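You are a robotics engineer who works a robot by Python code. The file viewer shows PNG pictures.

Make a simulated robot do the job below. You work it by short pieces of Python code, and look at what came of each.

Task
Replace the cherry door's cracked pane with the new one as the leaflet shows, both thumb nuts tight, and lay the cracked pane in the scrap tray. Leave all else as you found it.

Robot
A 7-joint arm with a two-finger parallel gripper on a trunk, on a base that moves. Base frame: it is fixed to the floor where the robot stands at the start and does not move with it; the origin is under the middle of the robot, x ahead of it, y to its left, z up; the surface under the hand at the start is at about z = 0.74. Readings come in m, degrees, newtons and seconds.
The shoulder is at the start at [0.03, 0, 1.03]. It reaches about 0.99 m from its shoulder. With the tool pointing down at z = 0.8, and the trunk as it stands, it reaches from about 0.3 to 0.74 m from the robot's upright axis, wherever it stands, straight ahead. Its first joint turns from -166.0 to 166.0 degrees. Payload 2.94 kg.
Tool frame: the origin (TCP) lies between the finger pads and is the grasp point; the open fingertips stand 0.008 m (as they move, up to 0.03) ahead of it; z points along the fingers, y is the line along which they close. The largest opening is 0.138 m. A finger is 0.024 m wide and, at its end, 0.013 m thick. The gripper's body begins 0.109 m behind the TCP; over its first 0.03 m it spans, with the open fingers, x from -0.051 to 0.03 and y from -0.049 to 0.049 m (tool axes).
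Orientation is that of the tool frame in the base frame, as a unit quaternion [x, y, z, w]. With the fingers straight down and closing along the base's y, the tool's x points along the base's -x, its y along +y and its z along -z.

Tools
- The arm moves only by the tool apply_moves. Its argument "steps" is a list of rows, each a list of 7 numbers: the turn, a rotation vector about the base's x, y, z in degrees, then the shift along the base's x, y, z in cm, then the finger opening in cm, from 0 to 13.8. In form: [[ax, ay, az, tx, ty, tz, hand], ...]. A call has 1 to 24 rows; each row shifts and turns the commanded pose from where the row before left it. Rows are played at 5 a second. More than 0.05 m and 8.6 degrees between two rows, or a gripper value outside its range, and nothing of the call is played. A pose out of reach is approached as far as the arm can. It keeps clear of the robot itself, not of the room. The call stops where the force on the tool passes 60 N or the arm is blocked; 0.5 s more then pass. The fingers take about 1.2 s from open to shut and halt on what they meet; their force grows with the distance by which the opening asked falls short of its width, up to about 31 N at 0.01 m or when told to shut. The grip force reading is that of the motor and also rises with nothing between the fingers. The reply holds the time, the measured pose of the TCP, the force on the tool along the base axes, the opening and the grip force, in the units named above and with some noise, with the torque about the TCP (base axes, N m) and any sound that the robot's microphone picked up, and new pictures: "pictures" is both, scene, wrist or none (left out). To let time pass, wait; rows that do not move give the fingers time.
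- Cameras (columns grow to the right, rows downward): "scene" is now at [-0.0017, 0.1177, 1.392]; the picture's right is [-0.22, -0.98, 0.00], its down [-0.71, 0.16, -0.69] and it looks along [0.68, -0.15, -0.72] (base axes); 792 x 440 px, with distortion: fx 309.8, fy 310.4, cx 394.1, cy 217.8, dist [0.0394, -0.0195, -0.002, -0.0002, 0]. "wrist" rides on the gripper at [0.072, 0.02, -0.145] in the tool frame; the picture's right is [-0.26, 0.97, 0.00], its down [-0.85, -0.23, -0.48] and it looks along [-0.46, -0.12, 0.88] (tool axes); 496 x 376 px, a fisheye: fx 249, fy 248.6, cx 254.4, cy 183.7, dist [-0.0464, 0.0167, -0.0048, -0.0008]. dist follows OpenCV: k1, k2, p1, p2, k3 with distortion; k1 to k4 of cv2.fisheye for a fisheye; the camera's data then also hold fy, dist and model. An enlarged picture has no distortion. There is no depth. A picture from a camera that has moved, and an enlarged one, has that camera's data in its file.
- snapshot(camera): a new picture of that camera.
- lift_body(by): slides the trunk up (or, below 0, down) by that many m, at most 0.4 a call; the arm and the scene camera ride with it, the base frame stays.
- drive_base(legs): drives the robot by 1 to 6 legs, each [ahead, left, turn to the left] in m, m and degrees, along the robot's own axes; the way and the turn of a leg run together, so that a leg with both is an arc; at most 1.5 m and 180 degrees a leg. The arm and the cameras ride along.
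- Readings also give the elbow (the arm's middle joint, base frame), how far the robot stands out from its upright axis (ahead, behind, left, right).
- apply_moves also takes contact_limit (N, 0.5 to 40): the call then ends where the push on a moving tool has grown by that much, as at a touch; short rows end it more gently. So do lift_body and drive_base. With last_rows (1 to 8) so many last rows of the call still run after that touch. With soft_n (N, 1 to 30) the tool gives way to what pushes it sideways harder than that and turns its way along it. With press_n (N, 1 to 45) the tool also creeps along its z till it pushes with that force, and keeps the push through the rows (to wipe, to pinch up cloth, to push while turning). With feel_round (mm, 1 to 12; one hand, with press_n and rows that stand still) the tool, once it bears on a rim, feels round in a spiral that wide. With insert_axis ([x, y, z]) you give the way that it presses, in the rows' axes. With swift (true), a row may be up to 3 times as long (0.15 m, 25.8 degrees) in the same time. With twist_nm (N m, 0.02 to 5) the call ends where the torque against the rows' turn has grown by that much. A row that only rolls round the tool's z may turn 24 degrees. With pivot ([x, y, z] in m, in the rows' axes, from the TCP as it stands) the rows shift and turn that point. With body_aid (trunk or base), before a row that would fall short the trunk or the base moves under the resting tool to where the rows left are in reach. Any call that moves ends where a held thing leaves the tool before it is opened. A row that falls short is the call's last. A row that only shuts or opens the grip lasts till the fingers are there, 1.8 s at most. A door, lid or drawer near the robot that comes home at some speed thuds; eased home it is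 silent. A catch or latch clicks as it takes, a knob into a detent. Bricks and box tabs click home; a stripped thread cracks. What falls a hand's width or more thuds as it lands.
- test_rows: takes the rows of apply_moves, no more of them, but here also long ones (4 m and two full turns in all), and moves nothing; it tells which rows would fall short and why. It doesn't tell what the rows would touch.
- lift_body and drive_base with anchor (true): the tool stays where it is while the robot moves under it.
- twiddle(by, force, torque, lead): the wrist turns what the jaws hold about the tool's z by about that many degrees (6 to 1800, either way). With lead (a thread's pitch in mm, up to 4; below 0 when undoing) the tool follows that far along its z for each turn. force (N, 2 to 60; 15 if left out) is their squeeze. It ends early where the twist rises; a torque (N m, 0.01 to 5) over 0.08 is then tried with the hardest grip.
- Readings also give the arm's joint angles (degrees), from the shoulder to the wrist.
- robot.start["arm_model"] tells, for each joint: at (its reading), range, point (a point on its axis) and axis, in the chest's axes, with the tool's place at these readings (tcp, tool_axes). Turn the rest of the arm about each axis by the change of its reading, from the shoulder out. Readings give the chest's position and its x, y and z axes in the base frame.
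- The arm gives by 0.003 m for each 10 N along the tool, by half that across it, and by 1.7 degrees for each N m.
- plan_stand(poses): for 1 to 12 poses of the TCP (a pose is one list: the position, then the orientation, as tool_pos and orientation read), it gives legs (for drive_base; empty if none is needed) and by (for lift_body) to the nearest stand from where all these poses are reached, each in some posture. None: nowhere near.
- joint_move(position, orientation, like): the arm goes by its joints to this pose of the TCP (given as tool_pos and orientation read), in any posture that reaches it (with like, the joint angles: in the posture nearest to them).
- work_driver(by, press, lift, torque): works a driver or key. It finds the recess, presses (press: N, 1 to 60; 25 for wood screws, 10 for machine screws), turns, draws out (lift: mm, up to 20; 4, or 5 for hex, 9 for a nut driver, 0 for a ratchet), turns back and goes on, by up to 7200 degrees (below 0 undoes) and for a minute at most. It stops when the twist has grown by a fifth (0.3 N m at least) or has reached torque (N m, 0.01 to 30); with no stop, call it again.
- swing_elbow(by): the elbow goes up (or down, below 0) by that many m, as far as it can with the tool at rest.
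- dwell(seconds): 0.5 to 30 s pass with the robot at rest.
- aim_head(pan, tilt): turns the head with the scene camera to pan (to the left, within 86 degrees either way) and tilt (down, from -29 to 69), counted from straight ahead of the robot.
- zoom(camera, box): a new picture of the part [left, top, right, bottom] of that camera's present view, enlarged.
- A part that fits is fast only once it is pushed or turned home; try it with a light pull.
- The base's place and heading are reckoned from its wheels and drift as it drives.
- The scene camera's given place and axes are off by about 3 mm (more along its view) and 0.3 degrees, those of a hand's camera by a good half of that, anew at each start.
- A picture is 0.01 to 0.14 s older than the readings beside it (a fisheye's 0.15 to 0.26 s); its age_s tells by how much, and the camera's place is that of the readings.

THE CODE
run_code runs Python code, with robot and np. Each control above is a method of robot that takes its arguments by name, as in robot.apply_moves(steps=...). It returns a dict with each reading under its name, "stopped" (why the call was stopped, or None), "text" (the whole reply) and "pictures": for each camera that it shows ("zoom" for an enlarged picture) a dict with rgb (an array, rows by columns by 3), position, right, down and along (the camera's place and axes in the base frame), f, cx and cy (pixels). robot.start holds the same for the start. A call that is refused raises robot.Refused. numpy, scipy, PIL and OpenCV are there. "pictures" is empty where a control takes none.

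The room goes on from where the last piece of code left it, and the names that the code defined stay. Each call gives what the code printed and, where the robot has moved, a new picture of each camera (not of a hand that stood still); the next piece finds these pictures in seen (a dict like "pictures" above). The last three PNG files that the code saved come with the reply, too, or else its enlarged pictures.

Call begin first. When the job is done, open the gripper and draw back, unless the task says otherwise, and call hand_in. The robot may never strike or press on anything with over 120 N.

Request:
begin()

```text
The code runs in /workdir/runs/start0.
t: 0.0
tool_pos: [0.4039, -0.0299, 1.1265]
orientation: [0.0, 1.0, -0.001, 0.0]
force: [0.2, -0.3, 0.1]
torque: [0.01, -0.02, 0.01]
opening: 0.1379
finger_force: 0.2
joint angles: [-10.0, -1.6, -14.0, 95.8, -0.4, 85.8, -4.0]
elbow: [0.0536, -0.005, 1.3911]
trunk travel left (down, up): [-0.25, 0.204]
robot x, y, heading: [0.0011, 0.002, -0.0]
stands out: [0.456, 0.283, 0.283, 0.283]
chest position: [0.0002, 0.0005, 1.0293]
chest axes: [[1.0, 0.0, 0.0], [0.0, 1.0, 0.0], [0.0, 0.0, 1.0]]
head pan, tilt: [-12.5, 46.2]
at 0 s; pictures: scene, wrist
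```

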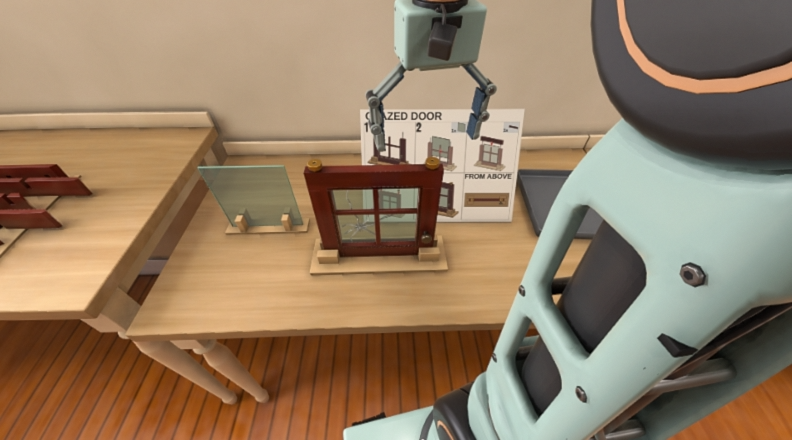

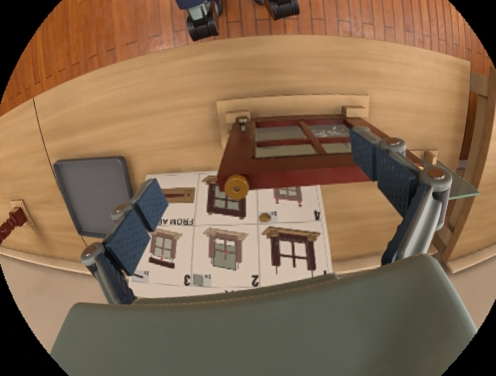

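```python
print(robot.start.keys())
for k,v in robot.start.items():
    if k not in ('pictures',): print(k, v)
from PIL import Image
def save(p,name):
    Image.fromarray(p['rgb']).save(name)
r=robot.zoom(camera='scene',box=[350,100,530,230]); save(r['pictures']['zoom'],'a.png')
print({k:v for k,v in r['pictures']['zoom'].items() if k!='rgb'}, r['pictures']['zoom']['rgb'].shape)
r=robot.zoom(camera='scene',box=[290,145,460,285]); save(r['pictures']['zoom'],'b.png')
r=robot.zoom(camera='wrist',box=[120,160,340,310]); Image.fromarray(r['pictures']['zoom']['rgb'][::-1,::-1]).save('c.png')
```

```text
dict_keys(['stopped', 'text', 't', 'tool_pos', 'orientation', 'force', 'torque', 'opening', 'finger_force', 'joint angles', 'elbow', 'trunk travel left (down, up)', 'robot x, y, heading', 'stands out', 'chest position', 'chest axes', 'head pan, tilt', 'pictures', 'arm_model'])
stopped None
text t: 0.0
tool_pos: [0.4039, -0.0299, 1.1265]
orientation: [0.0, 1.0, -0.001, 0.0]
force: [0.2, -0.3, 0.1]
torque: [0.01, -0.02, 0.01]
opening: 0.1379
finger_force: 0.2
joint angles: [-10.0, -1.6, -14.0, 95.8, -0.4, 85.8, -4.0]
elbow: [0.0536, -0.005, 1.3911]
trunk travel left (down, up): [-0.25, 0.204]
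robot x, y, heading: [0.0011, 0.002, -0.0]
stands out: [0.456, 0.283, 0.283, 0.283]
chest position: [0.0002, 0.0005, 1.0293]
chest axes: [[1.0, 0.0, 0.0], [0.0, 1.0, 0.0], [0.0, 0.0, 1.0]]
head pan, tilt: [-12.5, 46.2]
t 0.0
tool_pos [0.4039, -0.0299, 1.1265]
orientation [0.0, 1.0, -0.001, 0.0]
force [0.2, -0.3, 0.1]
torque [0.01, -0.02, 0.01]
opening 0.1379
finger_force 0.2
joint angles [-10.0, -1.6, -14.0, 95.8, -0.4, 85.8, -4.0]
elbow [0.0536, -0.005, 1.3911]
trunk travel left (down, up) [-0.25, 0.204]
robot x, y, heading [0.0011, 0.002, -0.0]
stands out [0.456, 0.283, 0.283, 0.283]
chest position [0.0002, 0.0005, 1.0293]
chest axes [[1.0, 0.0, 0.0], [0.0, 1.0, 0.0], [0.0, 0.0, 1.0]]
head pan, tilt [-12.5, 46.2]
arm_model {'at': [-9.99, -1.58, -13.98, 95.75, -0.38, 85.78, -3.97], 'range': [[-164.0, 164.0], [-84.0, 118.0], [-147.0, 147.0], [2.0, 147.0], [-164.0, 164.0], [-115.0, 115.0], [-172.0, 172.0]], 'point': [[0.03, 0.0, -0.14], [0.03, 0.0, 0.0], [0.0271, -0.0005, 0.108], [0.0543, -0.0041, 0.3608], [0.1683, -0.0122, 0.3866], [0.405, -0.0286, 0.3691], [0.4051, -0.0286, 0.2991]], 'axis': [[0.0, 0.0, -1.0], [-0.1734, 0.9849, 0.0], [-0.0272, -0.0048, 0.9996], [0.0696, 0.9976, 0.0067], [0.9949, -0.069, -0.0736], [0.0691, 0.9976, 0.0], [0.0001, 0.0, -1.0]], 'slides': [False, False, False, False, False, False, False], 'tcp': [0.4051, -0.0286, 0.0971], 'tool_axes': [[-1.0, 0.0, -0.0001], [0.0, 1.0, 0.0], [0.0001, 0.0, -1.0]]}
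{'position': array([-0.0017,  0.1177,  1.392 ]), 'right': array([-0.216 , -0.9764,  0.    ]), 'down': array([-0.7053,  0.156 , -0.6916]), 'along': array([ 0.6752, -0.1494, -0.7223]), 'f': 1059.9, 'cx': 240.4, 'cy': 398.9, 'age_s': 0.036} (441, 792, 3)
at 0 s; pictures: a.png, b.png, c.png
```

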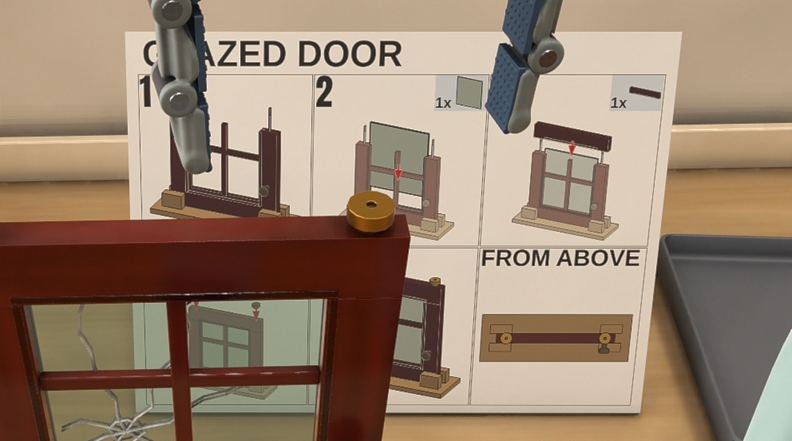

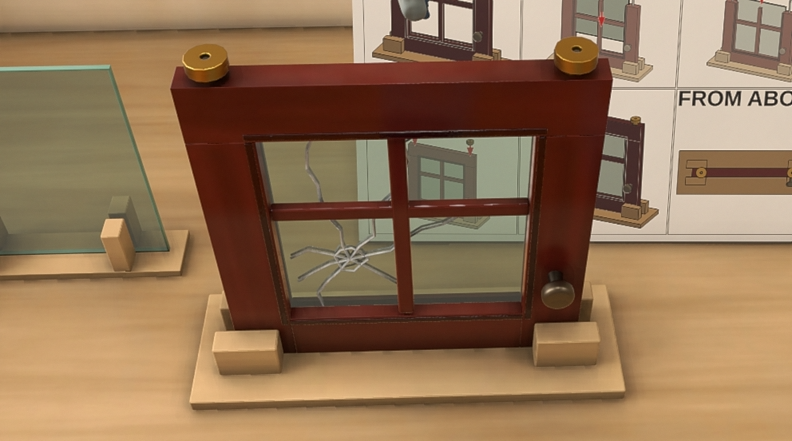

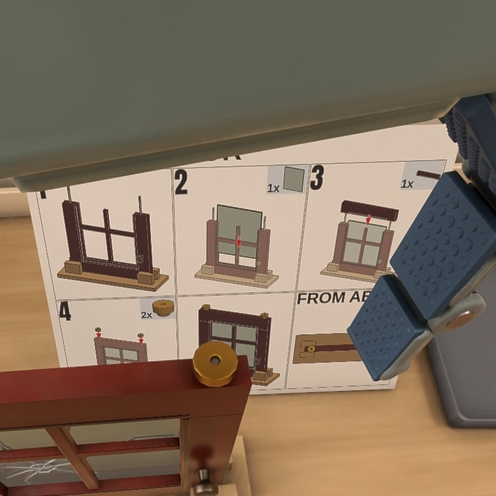

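```python
r=robot.zoom(camera='scene',box=[360,118,470,178]); save(r['pictures']['zoom'],'a.png')
r=robot.zoom(camera='scene',box=[430,118,530,222]); save(r['pictures']['zoom'],'b.png')
r=robot.zoom(camera='scene',box=[180,150,330,245]); save(r['pictures']['zoom'],'c.png')
```

```text
at 0 s; pictures: a.png, b.png, c.png
```

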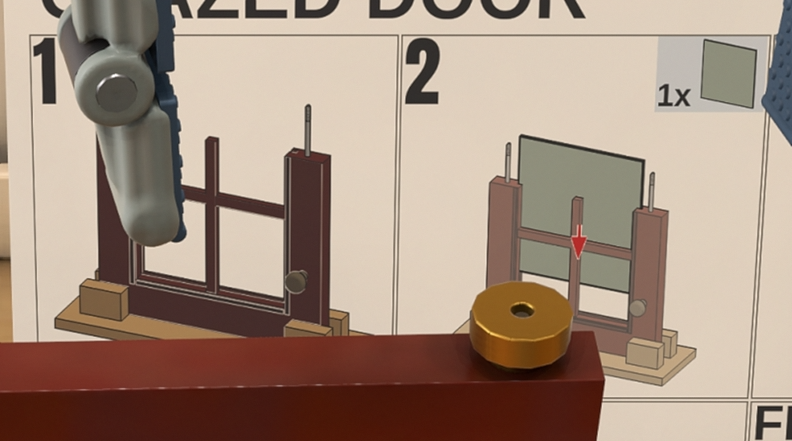

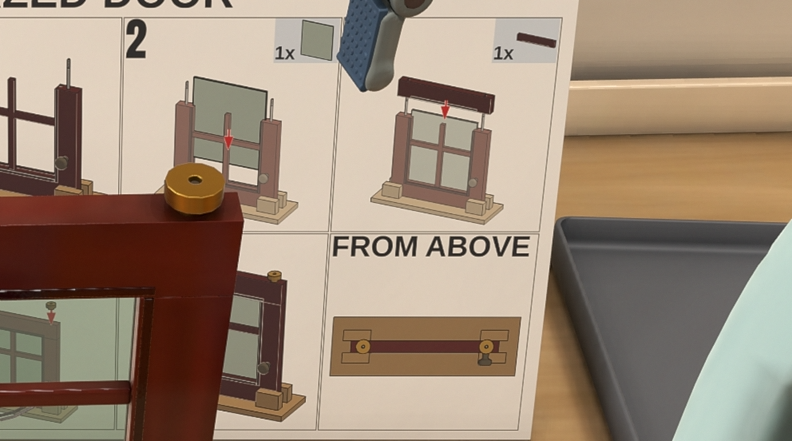

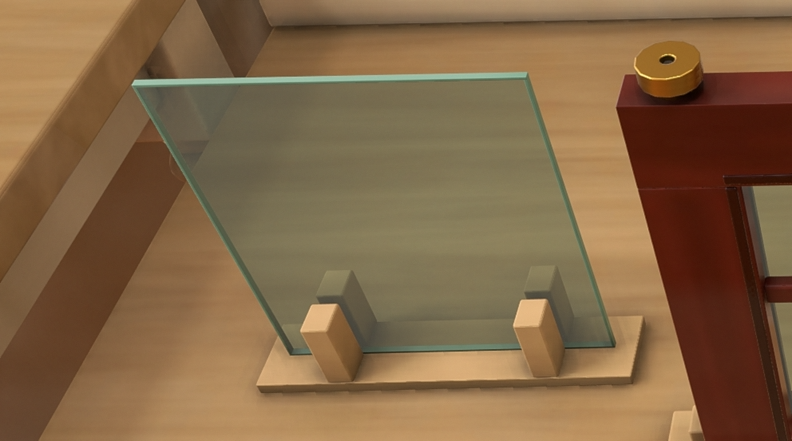

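```python
import cv2
from scipy.spatial.transform import Rotation as Rot
np.set_printoptions(precision=4,suppress=True)
def ray(p,u,v):
    if 'dist' in p and p.get('dist') is not None and np.any(np.array(p['dist'])!=0):
        K=np.array([[p['f'],0,p['cx']],[0,p.get('fy',p['f']),p['cy']],[0,0,1.]])
        pts=np.array([[[u,v]]],float)
        if 'fish' in str(p.get('model','')):
            x,y=cv2.fisheye.undistortPoints(pts,K,np.array(p['dist'],float))[0,0]
        else:
            x,y=cv2.undistortPoints(pts,K,np.array(p['dist'],float))[0,0]
    else:
        x=(u-p['cx'])/p['f']; y=(v-p['cy'])/p.get('fy',p['f'])
    d=np.array(p['right'])*x+np.array(p['down'])*y+np.array(p['along'])
    return np.array(p['position'],float), d/np.linalg.norm(d)
def onplane(p,u,v,axis,val):
    o,d=ray(p,u,v); t=(val-o[axis])/d[axis]; return o+t*d
def onz(p,u,v,z): return onplane(p,u,v,2,z)
def tri(obs):
    A=np.zeros((3,3));b=np.zeros(3);rs=[]
    for p,u,v in obs:
        o,d=ray(p,u,v); M=np.eye(3)-np.outer(d,d); A+=M;b+=M@o; rs.append((o,M))
    X=np.linalg.solve(A,b)
    return X,[round(float(np.linalg.norm(M@(X-o))*1000),2) for o,M in rs]
def proj(p,X):
    X=np.atleast_2d(X)-np.array(p['position'])
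    c=np.stack([X@np.array(p['right']),X@np.array(p['down']),X@np.array(p['along'])],1)
    K=np.array([[p['f'],0,p['cx']],[0,p.get('fy',p['f']),p['cy']],[0,0,1.]])
    if 'dist' in p and p.get('dist') is not None and np.any(np.array(p['dist'])!=0):
        if 'fish' in str(p.get('model','')):
            return cv2.fisheye.projectPoints(c[None],np.zeros(3),np.zeros(3),K,np.array(p['dist'],float))[0].reshape(-1,2)
        return cv2.projectPoints(c,np.zeros(3),np.zeros(3),K,np.array(p['dist'],float))[0].reshape(-1,2)
    return np.stack([c[:,0]/c[:,2]*K[0,0]+K[0,2],c[:,1]/c[:,2]*K[1,1]+K[1,2]],1)
S0=robot.start['pictures']['scene'];W0=robot.start['pictures']['wrist']
print({k:v for k,v in S0.items() if k!='rgb'});print({k:v for k,v in W0.items() if k!='rgb'})
print('nutR',tri([(S0,433,161),(W0,237,186)]))
print('knob',tri([(S0,427,239),(W0,242,122)]))
print('base front right',tri([(S0,447,269),(W0,217,101)]))
print('base front left',tri([(S0,310,272),(W0,369,95)]))
for n,(u,v) in dict(tableFL=(128,334),tableFR=(500,324),trayBL=(519,172),trayFL=(540,240),leafR=(513,222),holdFL=(226,235),holdFR=(308,232),tableBL=(228,156)).items():
    print(n,onz(S0,u,v,0.74))
for n,(u,v) in dict(t1=(55,159),t2=(124,155),t3=(80,236),t4=(133,235)).items():
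    print(n,onz(W0,u,v,0.75))
```

```text
{'position': array([-0.0017,  0.1177,  1.392 ]), 'right': array([-0.216 , -0.9764,  0.    ]), 'down': array([-0.7053,  0.156 , -0.6916]), 'along': array([ 0.6752, -0.1494, -0.7223]), 'f': 309.8, 'cx': 394.1, 'cy': 217.8, 'fy': 310.4, 'dist': array([ 0.0394, -0.0195, -0.002 , -0.0002,  0.    ]), 'model': 'radial', 'age_s': 0.036}
{'position': array([ 0.3322, -0.01  ,  1.2731]), 'right': array([0.2618, 0.9652, 0.0001]), 'down': array([ 0.8487, -0.2302,  0.4763]), 'along': array([ 0.4596, -0.1246, -0.8793]), 'f': 249.0, 'cx': 254.4, 'cy': 183.7, 'fy': 248.6, 'dist': array([-0.0464,  0.0167, -0.0048, -0.0008]), 'model': 'fisheye', 'age_s': 0.183}
nutR (array([ 0.4499, -0.0588,  1.045 ]), [1.91, 1.91])
knob (array([ 0.433 , -0.0586,  0.8375]), [1.71, 1.71])
base front right (array([ 0.392 , -0.1039,  0.7606]), [2.51, 2.51])
base front left (array([0.4522, 0.2214, 0.7628]), [2.74, 2.74])
tableFL [0.3963 0.6056 0.74  ]
tableFR [ 0.2446 -0.1736  0.74  ]
trayBL [ 0.7244 -0.4734  0.74  ]
trayFL [ 0.4409 -0.3848  0.74  ]
leafR [ 0.5177 -0.3457  0.74  ]
holdFL [0.643  0.4467 0.74  ]
holdFR [0.606  0.2286 0.74  ]
tableBL [1.0298 0.4927 0.74  ]
t1 [ 0.367  -0.6407  0.75  ]
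t2 [ 0.4406 -0.3788  0.75  ]
t3 [ 0.6475 -0.735   0.75  ]
t4 [ 0.681 -0.49   0.75 ]
at 0 s; pictures: none, as the robot has not moved
```

```python
def show(r,keys=('t','tool_pos','orientation','force','torque','opening','finger_force','stopped')):
    print({k:r.get(k) for k in keys})
Z={}
def zm(cam,box,name=None,flip=False):
    p=robot.zoom(camera=cam,box=[int(b) for b in box])['pictures']['zoom']
    if name:
        Image.fromarray(p['rgb']).save(name+'.png'); Z[name]=p
    return p
zm('scene',[295,148,455,198],'s0top')
zm('scene',[295,215,460,285],'s0bot')
zm('scene',[190,155,320,240],'s0pane')
r=robot.lift_body(by=0.15); print(r['text'])
r=robot.aim_head(pan=-50,tilt=45); save(r['pictures']['scene'],'a.png'); SR=r['pictures']['scene']
r=robot.aim_head(pan=40,tilt=45); save(r['pictures']['scene'],'b.png'); SL=r['pictures']['scene']
r=robot.aim_head(pan=-5,tilt=50); save(r['pictures']['scene'],'c.png'); S1=r['pictures']['scene']
```

```text
t: 2.4
tool_pos: [0.4043, -0.0288, 1.2771]
orientation: [0.0, 1.0, -0.001, 0.0]
force: [0.8, 0.4, 0.1]
torque: [-0.01, 0.0, 0.0]
opening: 0.1379
finger_force: 0.1
joint angles: [-10.1, -1.6, -14.1, 95.6, -0.4, 85.9, -4.0]
elbow: [0.0547, -0.0044, 1.5396]
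trunk travel left (down, up): [-0.4, 0.054]
robot x, y, heading: [0.0011, 0.002, -0.0]
stands out: [0.456, 0.283, 0.283, 0.283]
chest position: [-0.001, 0.0002, 1.1777]
chest axes: [[1.0, 0.0, 0.0], [0.0, 1.0, 0.0], [0.0, 0.0, 1.0]]
head pan, tilt: [-12.5, 46.2]
at 8 s; pictures: scene, wrist, a.png, b.png, c.png
```

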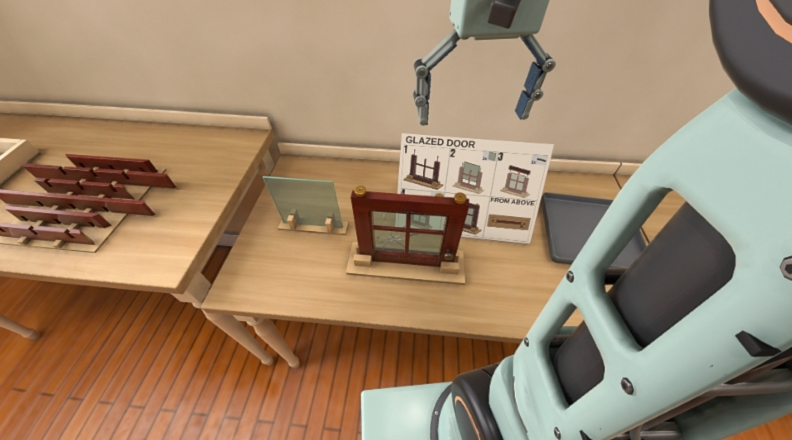

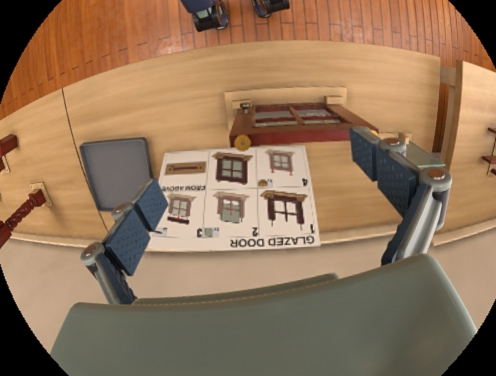

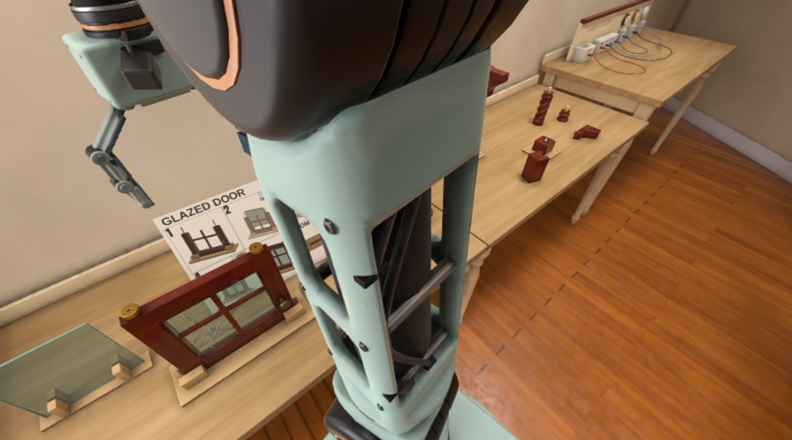

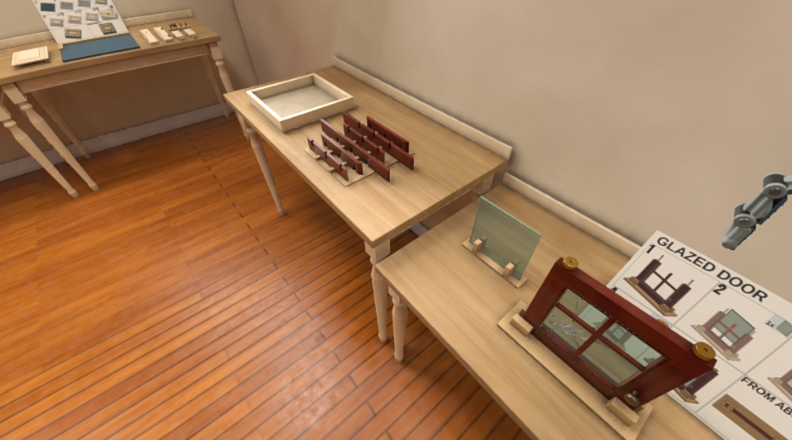

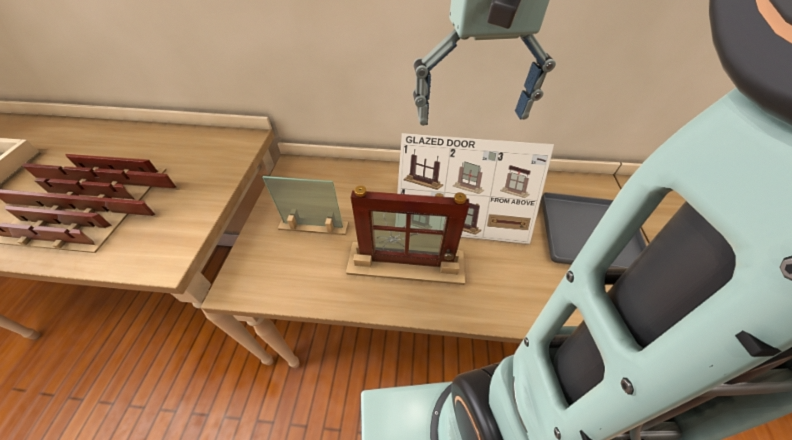

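```python
p=zm('wrist',[155,135,325,255]); Image.fromarray(p['rgb'][::-1,::-1]).save('a.png')
zm('scene',[340,175,480,290],'s1door')
zm('scene',[395,130,560,250],'s1leaf')
```

```text
at 8 s; pictures: a.png, s1door.png, s1leaf.png
```

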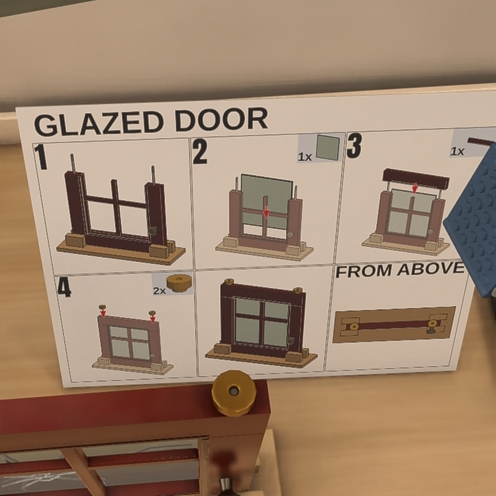

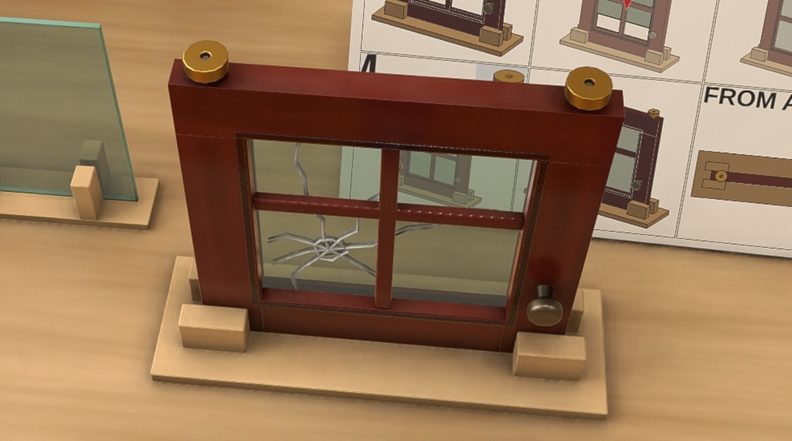

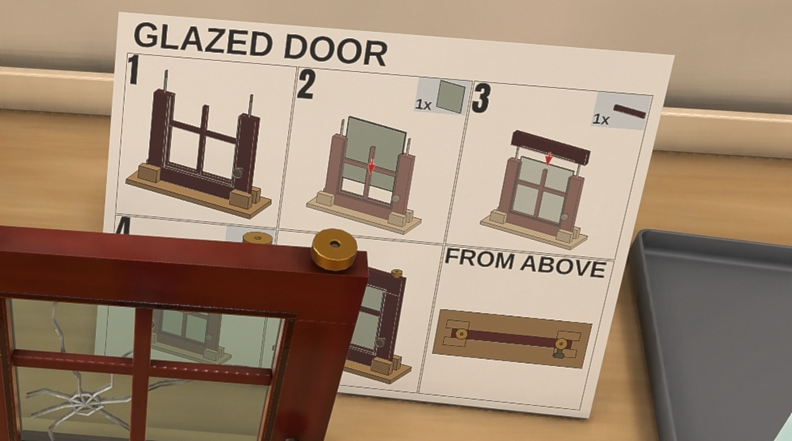

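```python
R0=Rot.from_quat([0,1,0,0])
def Rd(yaw): return Rot.from_euler('z',yaw,degrees=True)*R0
ST={'r':None,'hand':13.8}
def state():
    r=robot.apply_moves(steps=[[0,0,0,0,0,0,ST['hand']]]); ST['r']=r; return r
def cur():
    r=ST['r']; return np.array(r['tool_pos']),Rot.from_quat(r['orientation'])
def rows_to(p0,Ra,p1,Rb,hand,step=0.03,astep=7):
    d=np.array(p1)-p0; rv=(Rb*Ra.inv()).as_rotvec(degrees=True)
    n=int(max(1,np.ceil(np.linalg.norm(d)/step),np.ceil(np.linalg.norm(rv)/astep)))
    return [[*map(float,rv/n),*map(float,d/n*100),float(hand)] for _ in range(n)]
def play(rows,**kw):
    for i in range(0,len(rows),24):
        r=robot.apply_moves(steps=rows[i:i+24],**kw); ST['r']=r; ST['hand']=rows[min(i+23,len(rows)-1)][6]
        if r['stopped']:
            print('STOPPED',r['stopped']); break
    return r
def goto(p,R=None,hand=None,step=0.03,astep=7,fix=True,**kw):
    p0,Ra=cur()
    if R is None: R=Ra
    if hand is None: hand=ST['hand']
    r=play(rows_to(p0,Ra,p,R,hand,step,astep),**kw)
    if fix and not r['stopped']:
        p0,Ra=cur()
        e=np.linalg.norm(p0-p); ea=np.degrees((R*Ra.inv()).magnitude())
        if e>0.01: print('WARN off by',e,ea, r['text'])
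        elif e>0.0008 or ea>0.4:
            r=play(rows_to(p0,Ra,p,R,hand,step,astep),**kw)
    return r
def rel(d,hand=None,step=0.03,rv=(0,0,0),**kw):
    if hand is None: hand=ST['hand']
    d=np.array(d,float); rv=np.array(rv,float)
    n=int(max(1,np.ceil(np.linalg.norm(d)/step-1e-6),np.ceil(np.linalg.norm(rv)/7)))
    return play([[*map(float,rv/n),*map(float,d/n*100),float(hand)] for _ in range(n)],**kw)
def grip(h,n=1):
    return play([[0,0,0,0,0,0,float(h)]]*n)
def snap(cam):
    return robot.snapshot(camera=cam)['pictures'][cam]
def zat(cam,X,half,name=None,base=None):
    p=base or snap(cam)
    u,v=proj(p,X)[0]
    H,W=p['rgb'].shape[:2]
    hx=half*(1.8 if cam=='scene' else 1)
    u=np.clip(u,hx,W-hx); v=np.clip(v,half,H-half)
    return zm(cam,[u-hx,v-half,u+hx,v+half],name)
def mont(names,out,cols=2):
    ims=[Z[n]['rgb'] if isinstance(n,str) else n for n in names]
    h=max(i.shape[0] for i in ims); w=max(i.shape[1] for i in ims)
    rows=(len(ims)+cols-1)//cols
    M=np.zeros((rows*h,cols*w,3),np.uint8)
    for k,i in enumerate(ims):
        M[k//cols*h:k//cols*h+i.shape[0],k%cols*w:k%cols*w+i.shape[1]]=i
    Image.fromarray(M).save(out)
print(tri([(Z['s1door'],206,56),(Z['s0top'],0,0)]) if False else '')
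r=state(); show(r)
nR=np.array([0.45,-0.059,1.045]); nL=onz(Z['s1door'],206,56,1.045); print(nL,onz(Z['s1door'],589,82,1.045))
r=goto([0.43,0.05,1.2],Rd(-10)); show(r)
robot.dwell(seconds=0.5)
w=snap('wrist'); save(w,'w.png')
zat('wrist',nR,40,'nR1',w); zat('wrist',nL,40,'nL1',w)
mont(['nR1','nL1'],'m.png')
print(r['text'])
```

```text
{'t': 8.2, 'tool_pos': [0.4041, -0.0289, 1.2776], 'orientation': [0.0, 1.0, -0.001, 0.0], 'force': [0.8, -0.5, 1.2], 'torque': [-0.02, -0.02, -0.01], 'opening': 0.1379, 'finger_force': 0.1, 'stopped': None}
[0.4948 0.1599 1.045 ] [ 0.4546 -0.0574  1.045 ]
{'t': 10.1, 'tool_pos': [0.429, 0.0507, 1.2008], 'orientation': [0.087, 0.996, 0.004, 0.004], 'force': [-0.1, -0.1, -0.3], 'torque': [-0.03, -0.03, -0.01], 'opening': 0.1379, 'finger_force': 0.0, 'stopped': None}
t: 10.1
tool_pos: [0.429, 0.0507, 1.2008]
orientation: [0.087, 0.996, 0.004, 0.004]
force: [-0.1, -0.1, -0.3]
torque: [-0.03, -0.03, -0.01]
opening: 0.1379
finger_force: 0.0
joint angles: [-15.2, 3.3, -8.6, 102.7, 0.9, 73.5, 16.3]
elbow: [0.0847, 0.0106, 1.5359]
joints allow a turn about the tool's z of: [150.0, -190.0]
trunk travel left (down, up): [-0.4, 0.054]
robot x, y, heading: [0.0011, 0.002, -0.0]
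stands out: [0.482, 0.283, 0.283, 0.283]
chest position: [-0.0013, 0.0001, 1.1777]
chest axes: [[1.0, 0.0, 0.0003], [0.0, 1.0, 0.0001], [-0.0003, -0.0001, 1.0]]
head pan, tilt: [-5.0, 50.0]
at 11 s; pictures: scene, wrist, nR1.png, nL1.png, m.png
```

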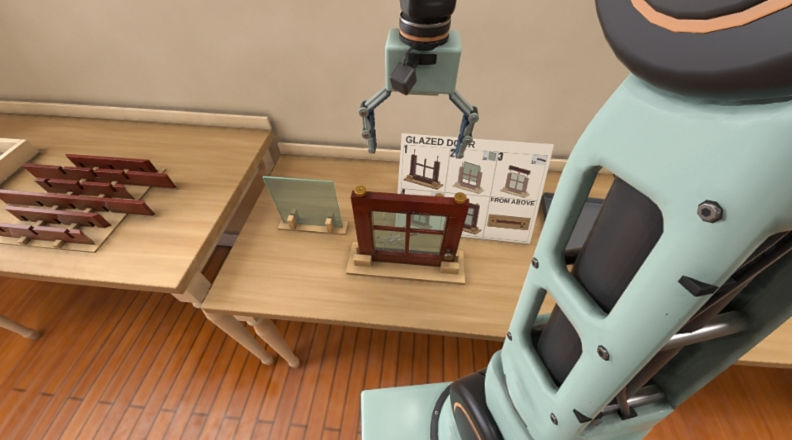

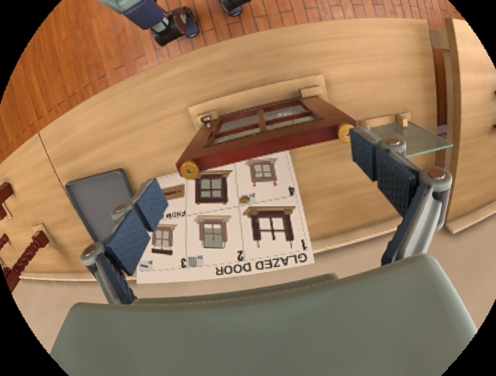

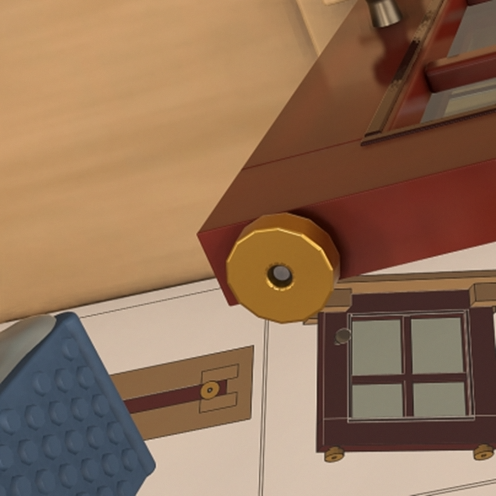

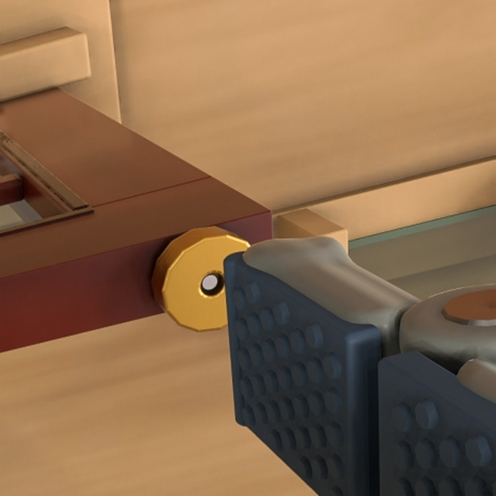

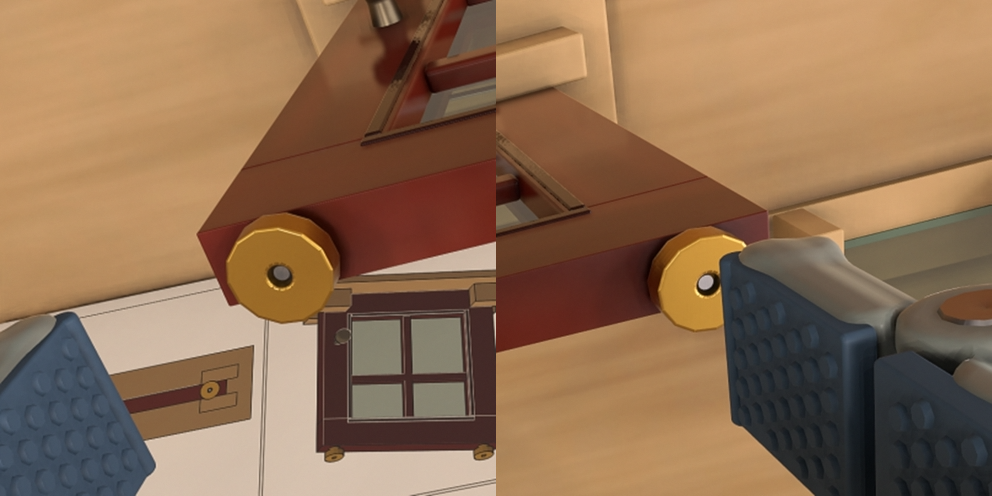

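```python
print('leaf TL',tri([(S0,360,109),(S1,402,133)]),'TR',tri([(S0,524,108),(S1,554,144)]))
print(tri([(Z['s1door'],589,82),(Z['nR1'],279,276)]),tri([(Z['s1door'],206,56),(Z['nL1'],212,284)]))
OBS=[]
def look(tag,pts,half=30):
    r=robot.dwell(seconds=0.5); ST['r']=r
    w=snap('wrist'); out=[]
    Z[tag]=w; w['tcp']=np.array(r['tool_pos']); w['q']=np.array(r['orientation'])
    for n,X in pts.items():
        p=zat('wrist',X,half,None,w); p['tcp']=w['tcp'];p['q']=w['q']; Z[tag+n]=p; out.append(tag+n)
    return out
names=[]
for i,yaw in enumerate([-10,80,-100]):
    r=goto([0.452,-0.058,1.11],Rd(yaw),astep=8); 
    names+=look('c%d'%i,{'R':nR,'L':nL})
    print(ST['r']['tool_pos'],ST['r']['orientation'],ST['r']['joint angles'])
mont(names[0::2]+names[1::2],'m.png',3)
```

```text
leaf TL (array([0.75  , 0.0399, 1.0087]), [0.62, 0.62]) TR (array([ 0.6573, -0.3658,  1.0109]), [0.98, 0.98])
(array([ 0.4557, -0.0588,  1.0444]), [1.03, 1.03]) (array([0.4986, 0.1592, 1.0405]), [1.1, 1.1])
[0.4529, -0.0576, 1.1099] [0.085, 0.996, -0.002, -0.001] [-5.3, 11.8, -14.5, 108.0, 3.1, 60.7, -0.7]
[0.4523, -0.0578, 1.1108] [-0.641, 0.768, 0.001, -0.001] [4.5, 11.5, -3.7, 107.9, 0.8, 60.8, -88.3]
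[0.4528, -0.0592, 1.1105] [0.766, 0.643, 0.0, 0.0] [-12.4, 12.4, -23.1, 108.0, 5.5, 60.7, 87.1]
at 23 s; pictures: scene, wrist, m.png
```

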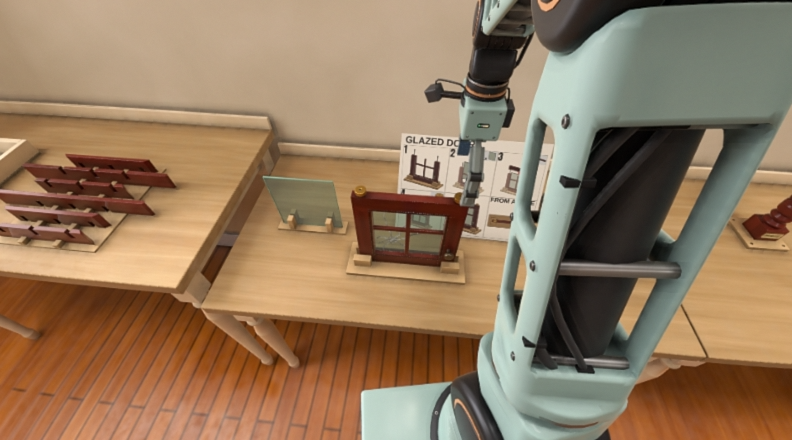

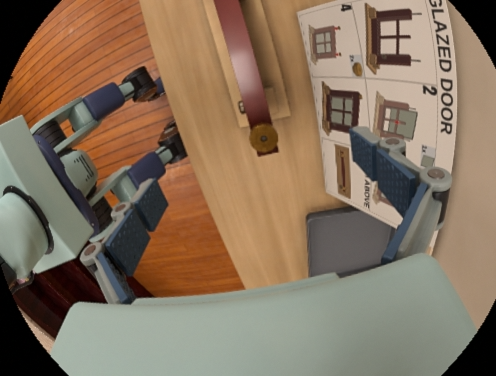

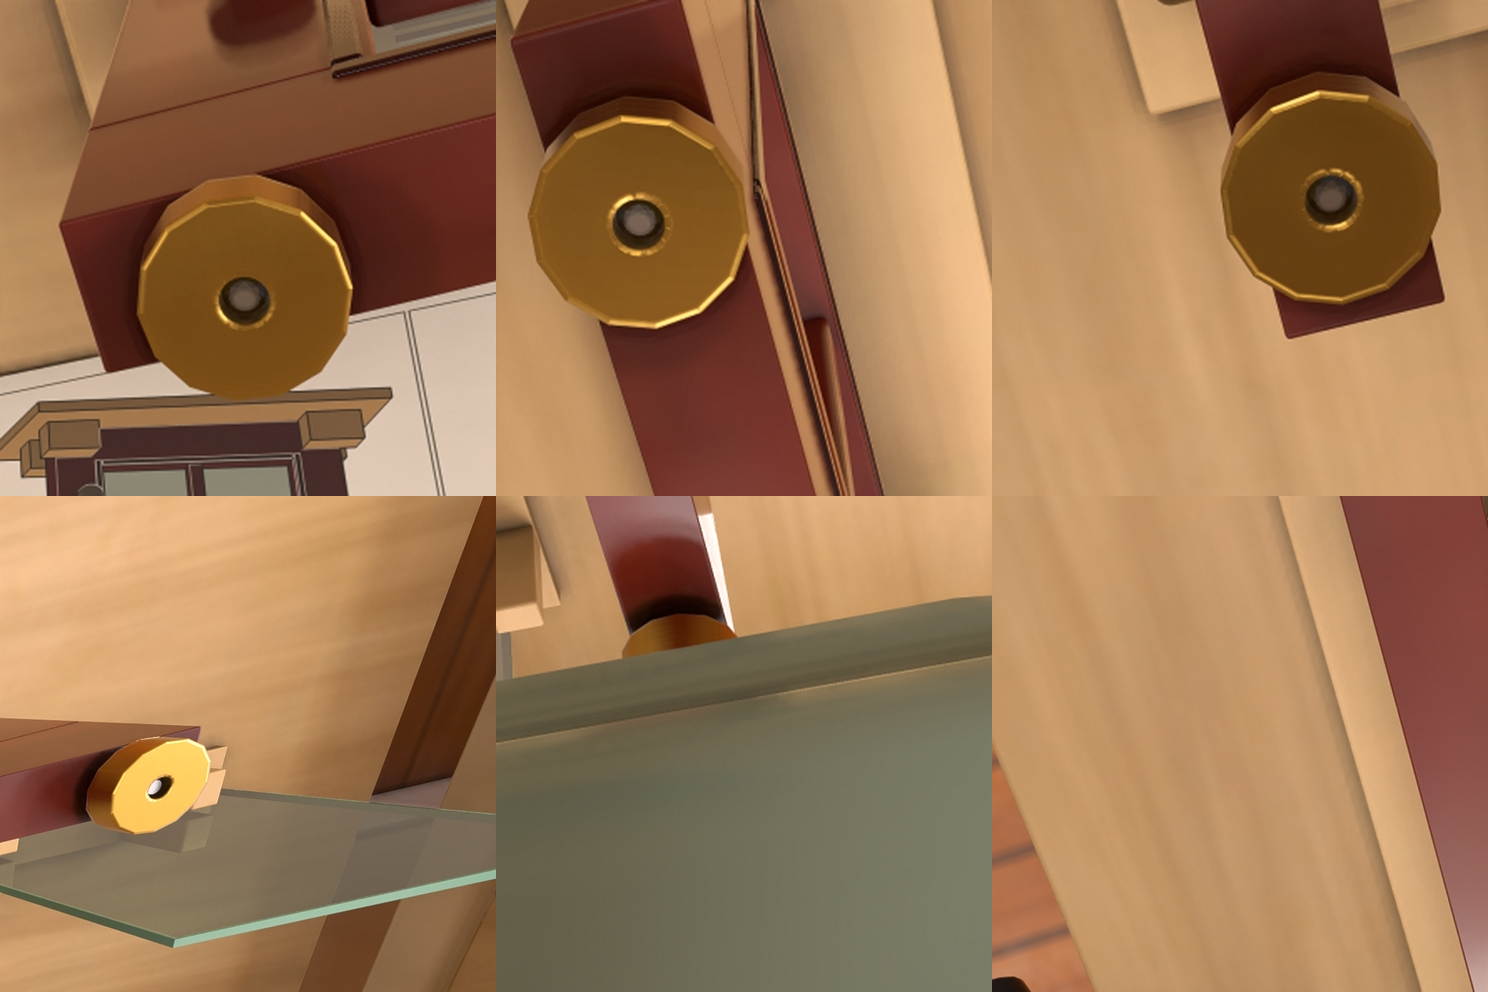

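```python
oR=[(Z['c0R'],245,301),(Z['c1R'],143,224),(Z['c2R'],340,200)]
print(tri(oR)); print(tri(oR+[(Z['nR1'],279,276)]))
nR=tri(oR)[0]
nL=np.array([0.497,0.160,1.043])
names=[]
for i,yaw in enumerate([-100,-10,80]):
    r=goto([0.497,0.160,1.11],Rd(yaw),astep=8); 
    names+=look('d%d'%i,{'L':nL,'R':nR})
    print(ST['r']['tool_pos'],ST['r']['orientation'],ST['r']['joint angles'])
mont(names[0::2]+names[1::2],'m.png',3)
```

```text
(array([ 0.4611, -0.0637,  1.0262]), [1.9, 1.68, 1.38])
(array([ 0.4606, -0.0643,  1.0294]), [1.65, 1.53, 2.76, 2.36])
[0.4961, 0.1592, 1.111] [0.766, 0.643, 0.0, 0.0] [-32.2, 22.1, -17.2, 94.4, 7.1, 64.6, 113.0]
[0.4969, 0.1602, 1.1085] [0.092, 0.996, 0.0, 0.001] [-19.8, 21.4, -1.1, 94.5, 0.4, 64.0, 29.0]
[0.4968, 0.1599, 1.1108] [-0.64, 0.768, -0.001, 0.001] [-7.5, 22.0, 14.8, 94.1, -6.2, 64.6, -55.8]
at 34 s; pictures: scene, wrist, m.png
```

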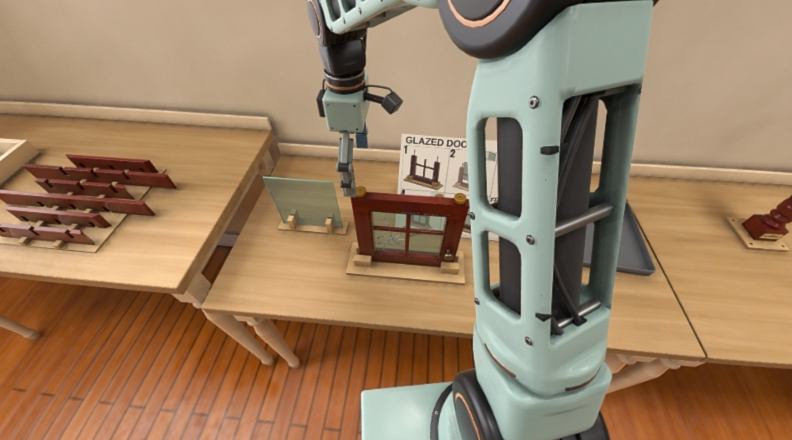

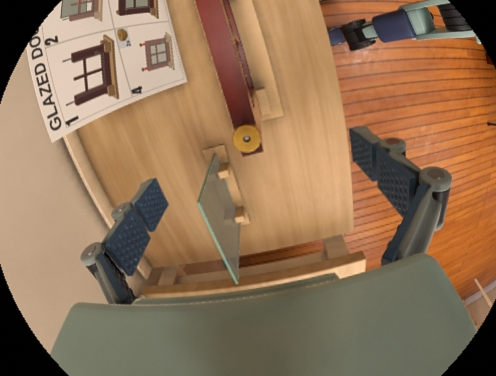

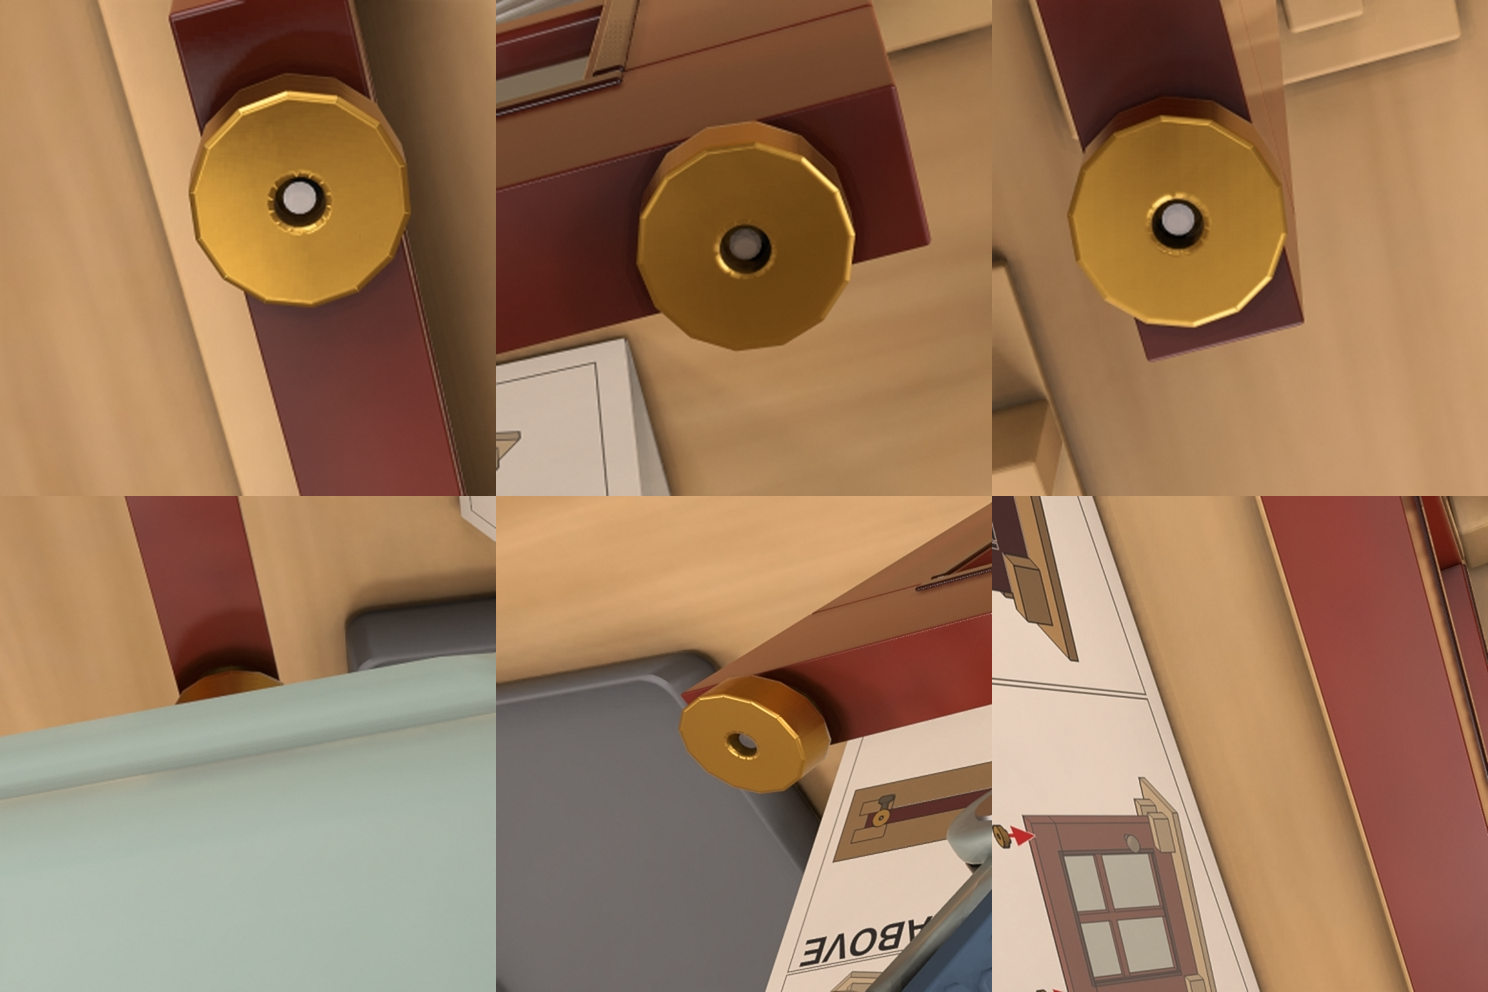

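```python
from scipy.optimize import least_squares
print(Z['c0R']['along'],Z['c0']['along'],Z['c0R']['position'],Z['c0']['position'],Z['c0']['tcp'])
for n in ('nR1','nL1'):
    Z[n]['q']=np.array([0.087, 0.996, 0.004, 0.004])
CAL={'w':np.zeros(6),'s':np.zeros(6)}
def corr(p,c):
    # correction: shift in tool axes, rotation in tool axes (wrist) / camera axes (scene)
    if 'q' in p: Rt=Rot.from_quat(p['q'])
    else: Rt=Rot.from_matrix(np.stack([p['right'],p['down'],p['along']],1))
    dR=Rot.from_rotvec(Rt.apply(c[3:]))
    q=dict(p); q['position']=np.array(p['position'])+Rt.apply(c[:3])
    for k in ('right','down','along'): q[k]=dR.apply(np.array(p[k]))
    return q
def C(p):
    if isinstance(p,str): p=Z[p]
    return corr(p,CAL['w'] if 'q' in p else CAL['s'])
PT={
'nR':[('c0R',245,301),('c1R',143,224),('c2R',340,200),('nR1',279,276),('d1R',246,248),('s1door',589,82)],
'nL':[('d0L',300,202),('d1L',249,249),('d2L',186,223),('c0L',160,291),('nL1',212,284),('s1door',206,56)],
'RF':[('c0R',61,222),('c2R',295,338),('nR1',198,233),('d1R',186,200),('s1door',622,117)],
'RB':[('c0R',106,372),('c1R',17,42),('c2R',452,300),('nR1',230,305),('s1door',622,92)],
'LF':[('d0L',172,17),('d1L',398,86),('d2L',311,321),('nL1',271,211),('c0L',200,231),('s1door',169,85)],
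'LB':[('d1L',434,243),('d2L',156,360),('s1door',175,59)]}
def bundle(PT,verbose=True):
    names=list(PT)
    X0=np.concatenate([tri([(Z[n],u,v) for n,u,v in PT[k]])[0] for k in names])
    def f(x,det=False):
        res=[];lab=[]
        for i,k in enumerate(names):
            X=x[12+3*i:15+3*i]
            for n,u,v in PT[k]:
                p=Z[n]; q=corr(p,x[:6] if 'q' in p else x[6:12])
                o,d=ray(q,u,v); e=(X-o)-d*np.dot(X-o,d)
                res.append(e/(0.0004 if 'q' in p else 0.0007)); lab.append((k,n,round(np.linalg.norm(e)*1000,2)))
        if det: return lab
        res.append(x[:3]/0.002);res.append(x[3:6]/np.radians(0.2));res.append(x[6:9]/0.003);res.append(x[9:12]/np.radians(0.3))
        return np.concatenate(res)
    s=least_squares(f,np.r_[np.zeros(12),X0],x_scale=0.001)
    CAL['w']=s.x[:6];CAL['s']=s.x[6:12]
    P={k:s.x[12+3*i:15+3*i] for i,k in enumerate(names)}
    if verbose:
        print('w',s.x[:3]*1000,np.degrees(s.x[3:6]),'s',s.x[6:9]*1000,np.degrees(s.x[9:12]),'cost',s.cost)
        print(f(s.x,True)); 
        for k in P: print(k,P[k])
    return P
P=bundle(PT)
```

```text
[ 0.4276 -0.2053 -0.8803] [ 0.4276 -0.2053 -0.8803] [ 0.3845 -0.0266  1.2553] [ 0.3845 -0.0266  1.2553] [ 0.4529 -0.0576  1.1099]
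w [-6.4525  1.3809  0.0332] [0.2275 0.5445 0.0675] s [ 0.9737  0.4739 -2.1971] [-0.0331  0.136  -0.2638] cost 47.00847598051394
[('nR', 'c0R', np.float64(0.79)), ('nR', 'c1R', np.float64(0.85)), ('nR', 'c2R', np.float64(0.59)), ('nR', 'nR1', np.float64(0.6)), ('nR', 'd1R', np.float64(0.99)), ('nR', 's1door', np.float64(0.44)), ('nL', 'd0L', np.float64(0.78)), ('nL', 'd1L', np.float64(0.72)), ('nL', 'd2L', np.float64(0.38)), ('nL', 'c0L', np.float64(0.43)), ('nL', 'nL1', np.float64(0.31)), ('nL', 's1door', np.float64(0.13)), ('RF', 'c0R', np.float64(0.7)), ('RF', 'c2R', np.float64(0.21)), ('RF', 'nR1', np.float64(0.54)), ('RF', 'd1R', np.float64(0.3)), ('RF', 's1door', np.float64(1.0)), ('RB', 'c0R', np.float64(1.15)), ('RB', 'c1R', np.float64(0.98)), ('RB', 'c2R', np.float64(0.62)), ('RB', 'nR1', np.float64(0.37)), ('RB', 's1door', np.float64(1.11)), ('LF', 'd0L', np.float64(0.82)), ('LF', 'd1L', np.float64(0.74)), ('LF', 'd2L', np.float64(0.32)), ('LF', 'nL1', np.float64(0.33)), ('LF', 'c0L', np.float64(0.26)), ('LF', 's1door', np.float64(0.34)), ('LB', 'd1L', np.float64(0.73)), ('LB', 'd2L', np.float64(0.64)), ('LB', 's1door', np.float64(0.33))]
nR [ 0.4609 -0.0629  1.0374]
nL [0.5032 0.1584 1.0348]
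RF [ 0.4463 -0.0831  1.0214]
RB [ 0.4673 -0.0867  1.0223]
LF [0.4968 0.1822 1.0191]
LB [0.518  0.1785 1.0189]
at 34 s; pictures: none, as the robot has not moved
```

```python
print(ray(Z['d2'],247,138)[1],ray(Z['d2L'],186,223)[1])
print(tri([(Z['c0R'],245,301),(Z['d1R'],246,248)]),tri([(Z['d1L'],249,249),(Z['c0L'],160,291)]))
r=goto([0.45,0.12,1.16],Rd(-10),astep=8)
def toolpt(v,r=None):
    r=r or ST['r']
    return np.array(r['tool_pos'])+Rot.from_quat(r['orientation']).apply(v)
ims=[];ims2=[]
for h in (3.0,0.0):
    r=grip(h); r=robot.dwell(seconds=0.5); ST['r']=r; show(r)
    w=snap('wrist'); p=zat('wrist',toolpt([0,0,0.005]),45,None,w); p['q']=np.array(r['orientation']);p['tcp']=np.array(r['tool_pos']); Z['f%d'%h]=p
    s=zat('scene',toolpt([0,0,0.0]),22); Z['fs%d'%h]=s; s['tcp']=p['tcp']
    for pp,lst in ((p,ims),(s,ims2)):
        im=pp['rgb'].copy()
        for zz in (0,0.01,0.02,0.03):
            for xx in (-0.012,0,0.012):
                u,v=proj(pp,toolpt([xx,0,zz]))[0]; cv2.circle(im,(int(round(u)),int(round(v))),2,(255,0,0),-1)
                u,v=proj(C(pp),toolpt([xx,0,zz]))[0]; cv2.circle(im,(int(round(u)),int(round(v))),2,(0,255,0),-1)
        lst.append(im)
mont(ims,'m.png');mont(ims2,'m2.png')
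```

```text
[ 0.1619  0.2628 -0.9512] [ 0.1639  0.2656 -0.95  ]
(array([ 0.4566, -0.0636,  1.0355]), [0.38, 0.38]) (array([0.4981, 0.1589, 1.0362]), [0.18, 0.18])
{'t': 38.5, 'tool_pos': [0.4509, 0.1205, 1.1604], 'orientation': [0.088, 0.996, -0.001, 0.0], 'force': [0.1, 0.2, 0.9], 'torque': [0.0, -0.02, 0.01], 'opening': 0.0304, 'finger_force': 0.1, 'stopped': None}
{'t': 39.8, 'tool_pos': [0.4509, 0.1205, 1.1604], 'orientation': [0.088, 0.996, -0.001, 0.0], 'force': [-0.2, -0.3, -0.2], 'torque': [0.01, 0.01, -0.02], 'opening': 0.0, 'finger_force': 22.5, 'stopped': None}
at 40 s; pictures: scene, wrist, m.png, m2.png
```

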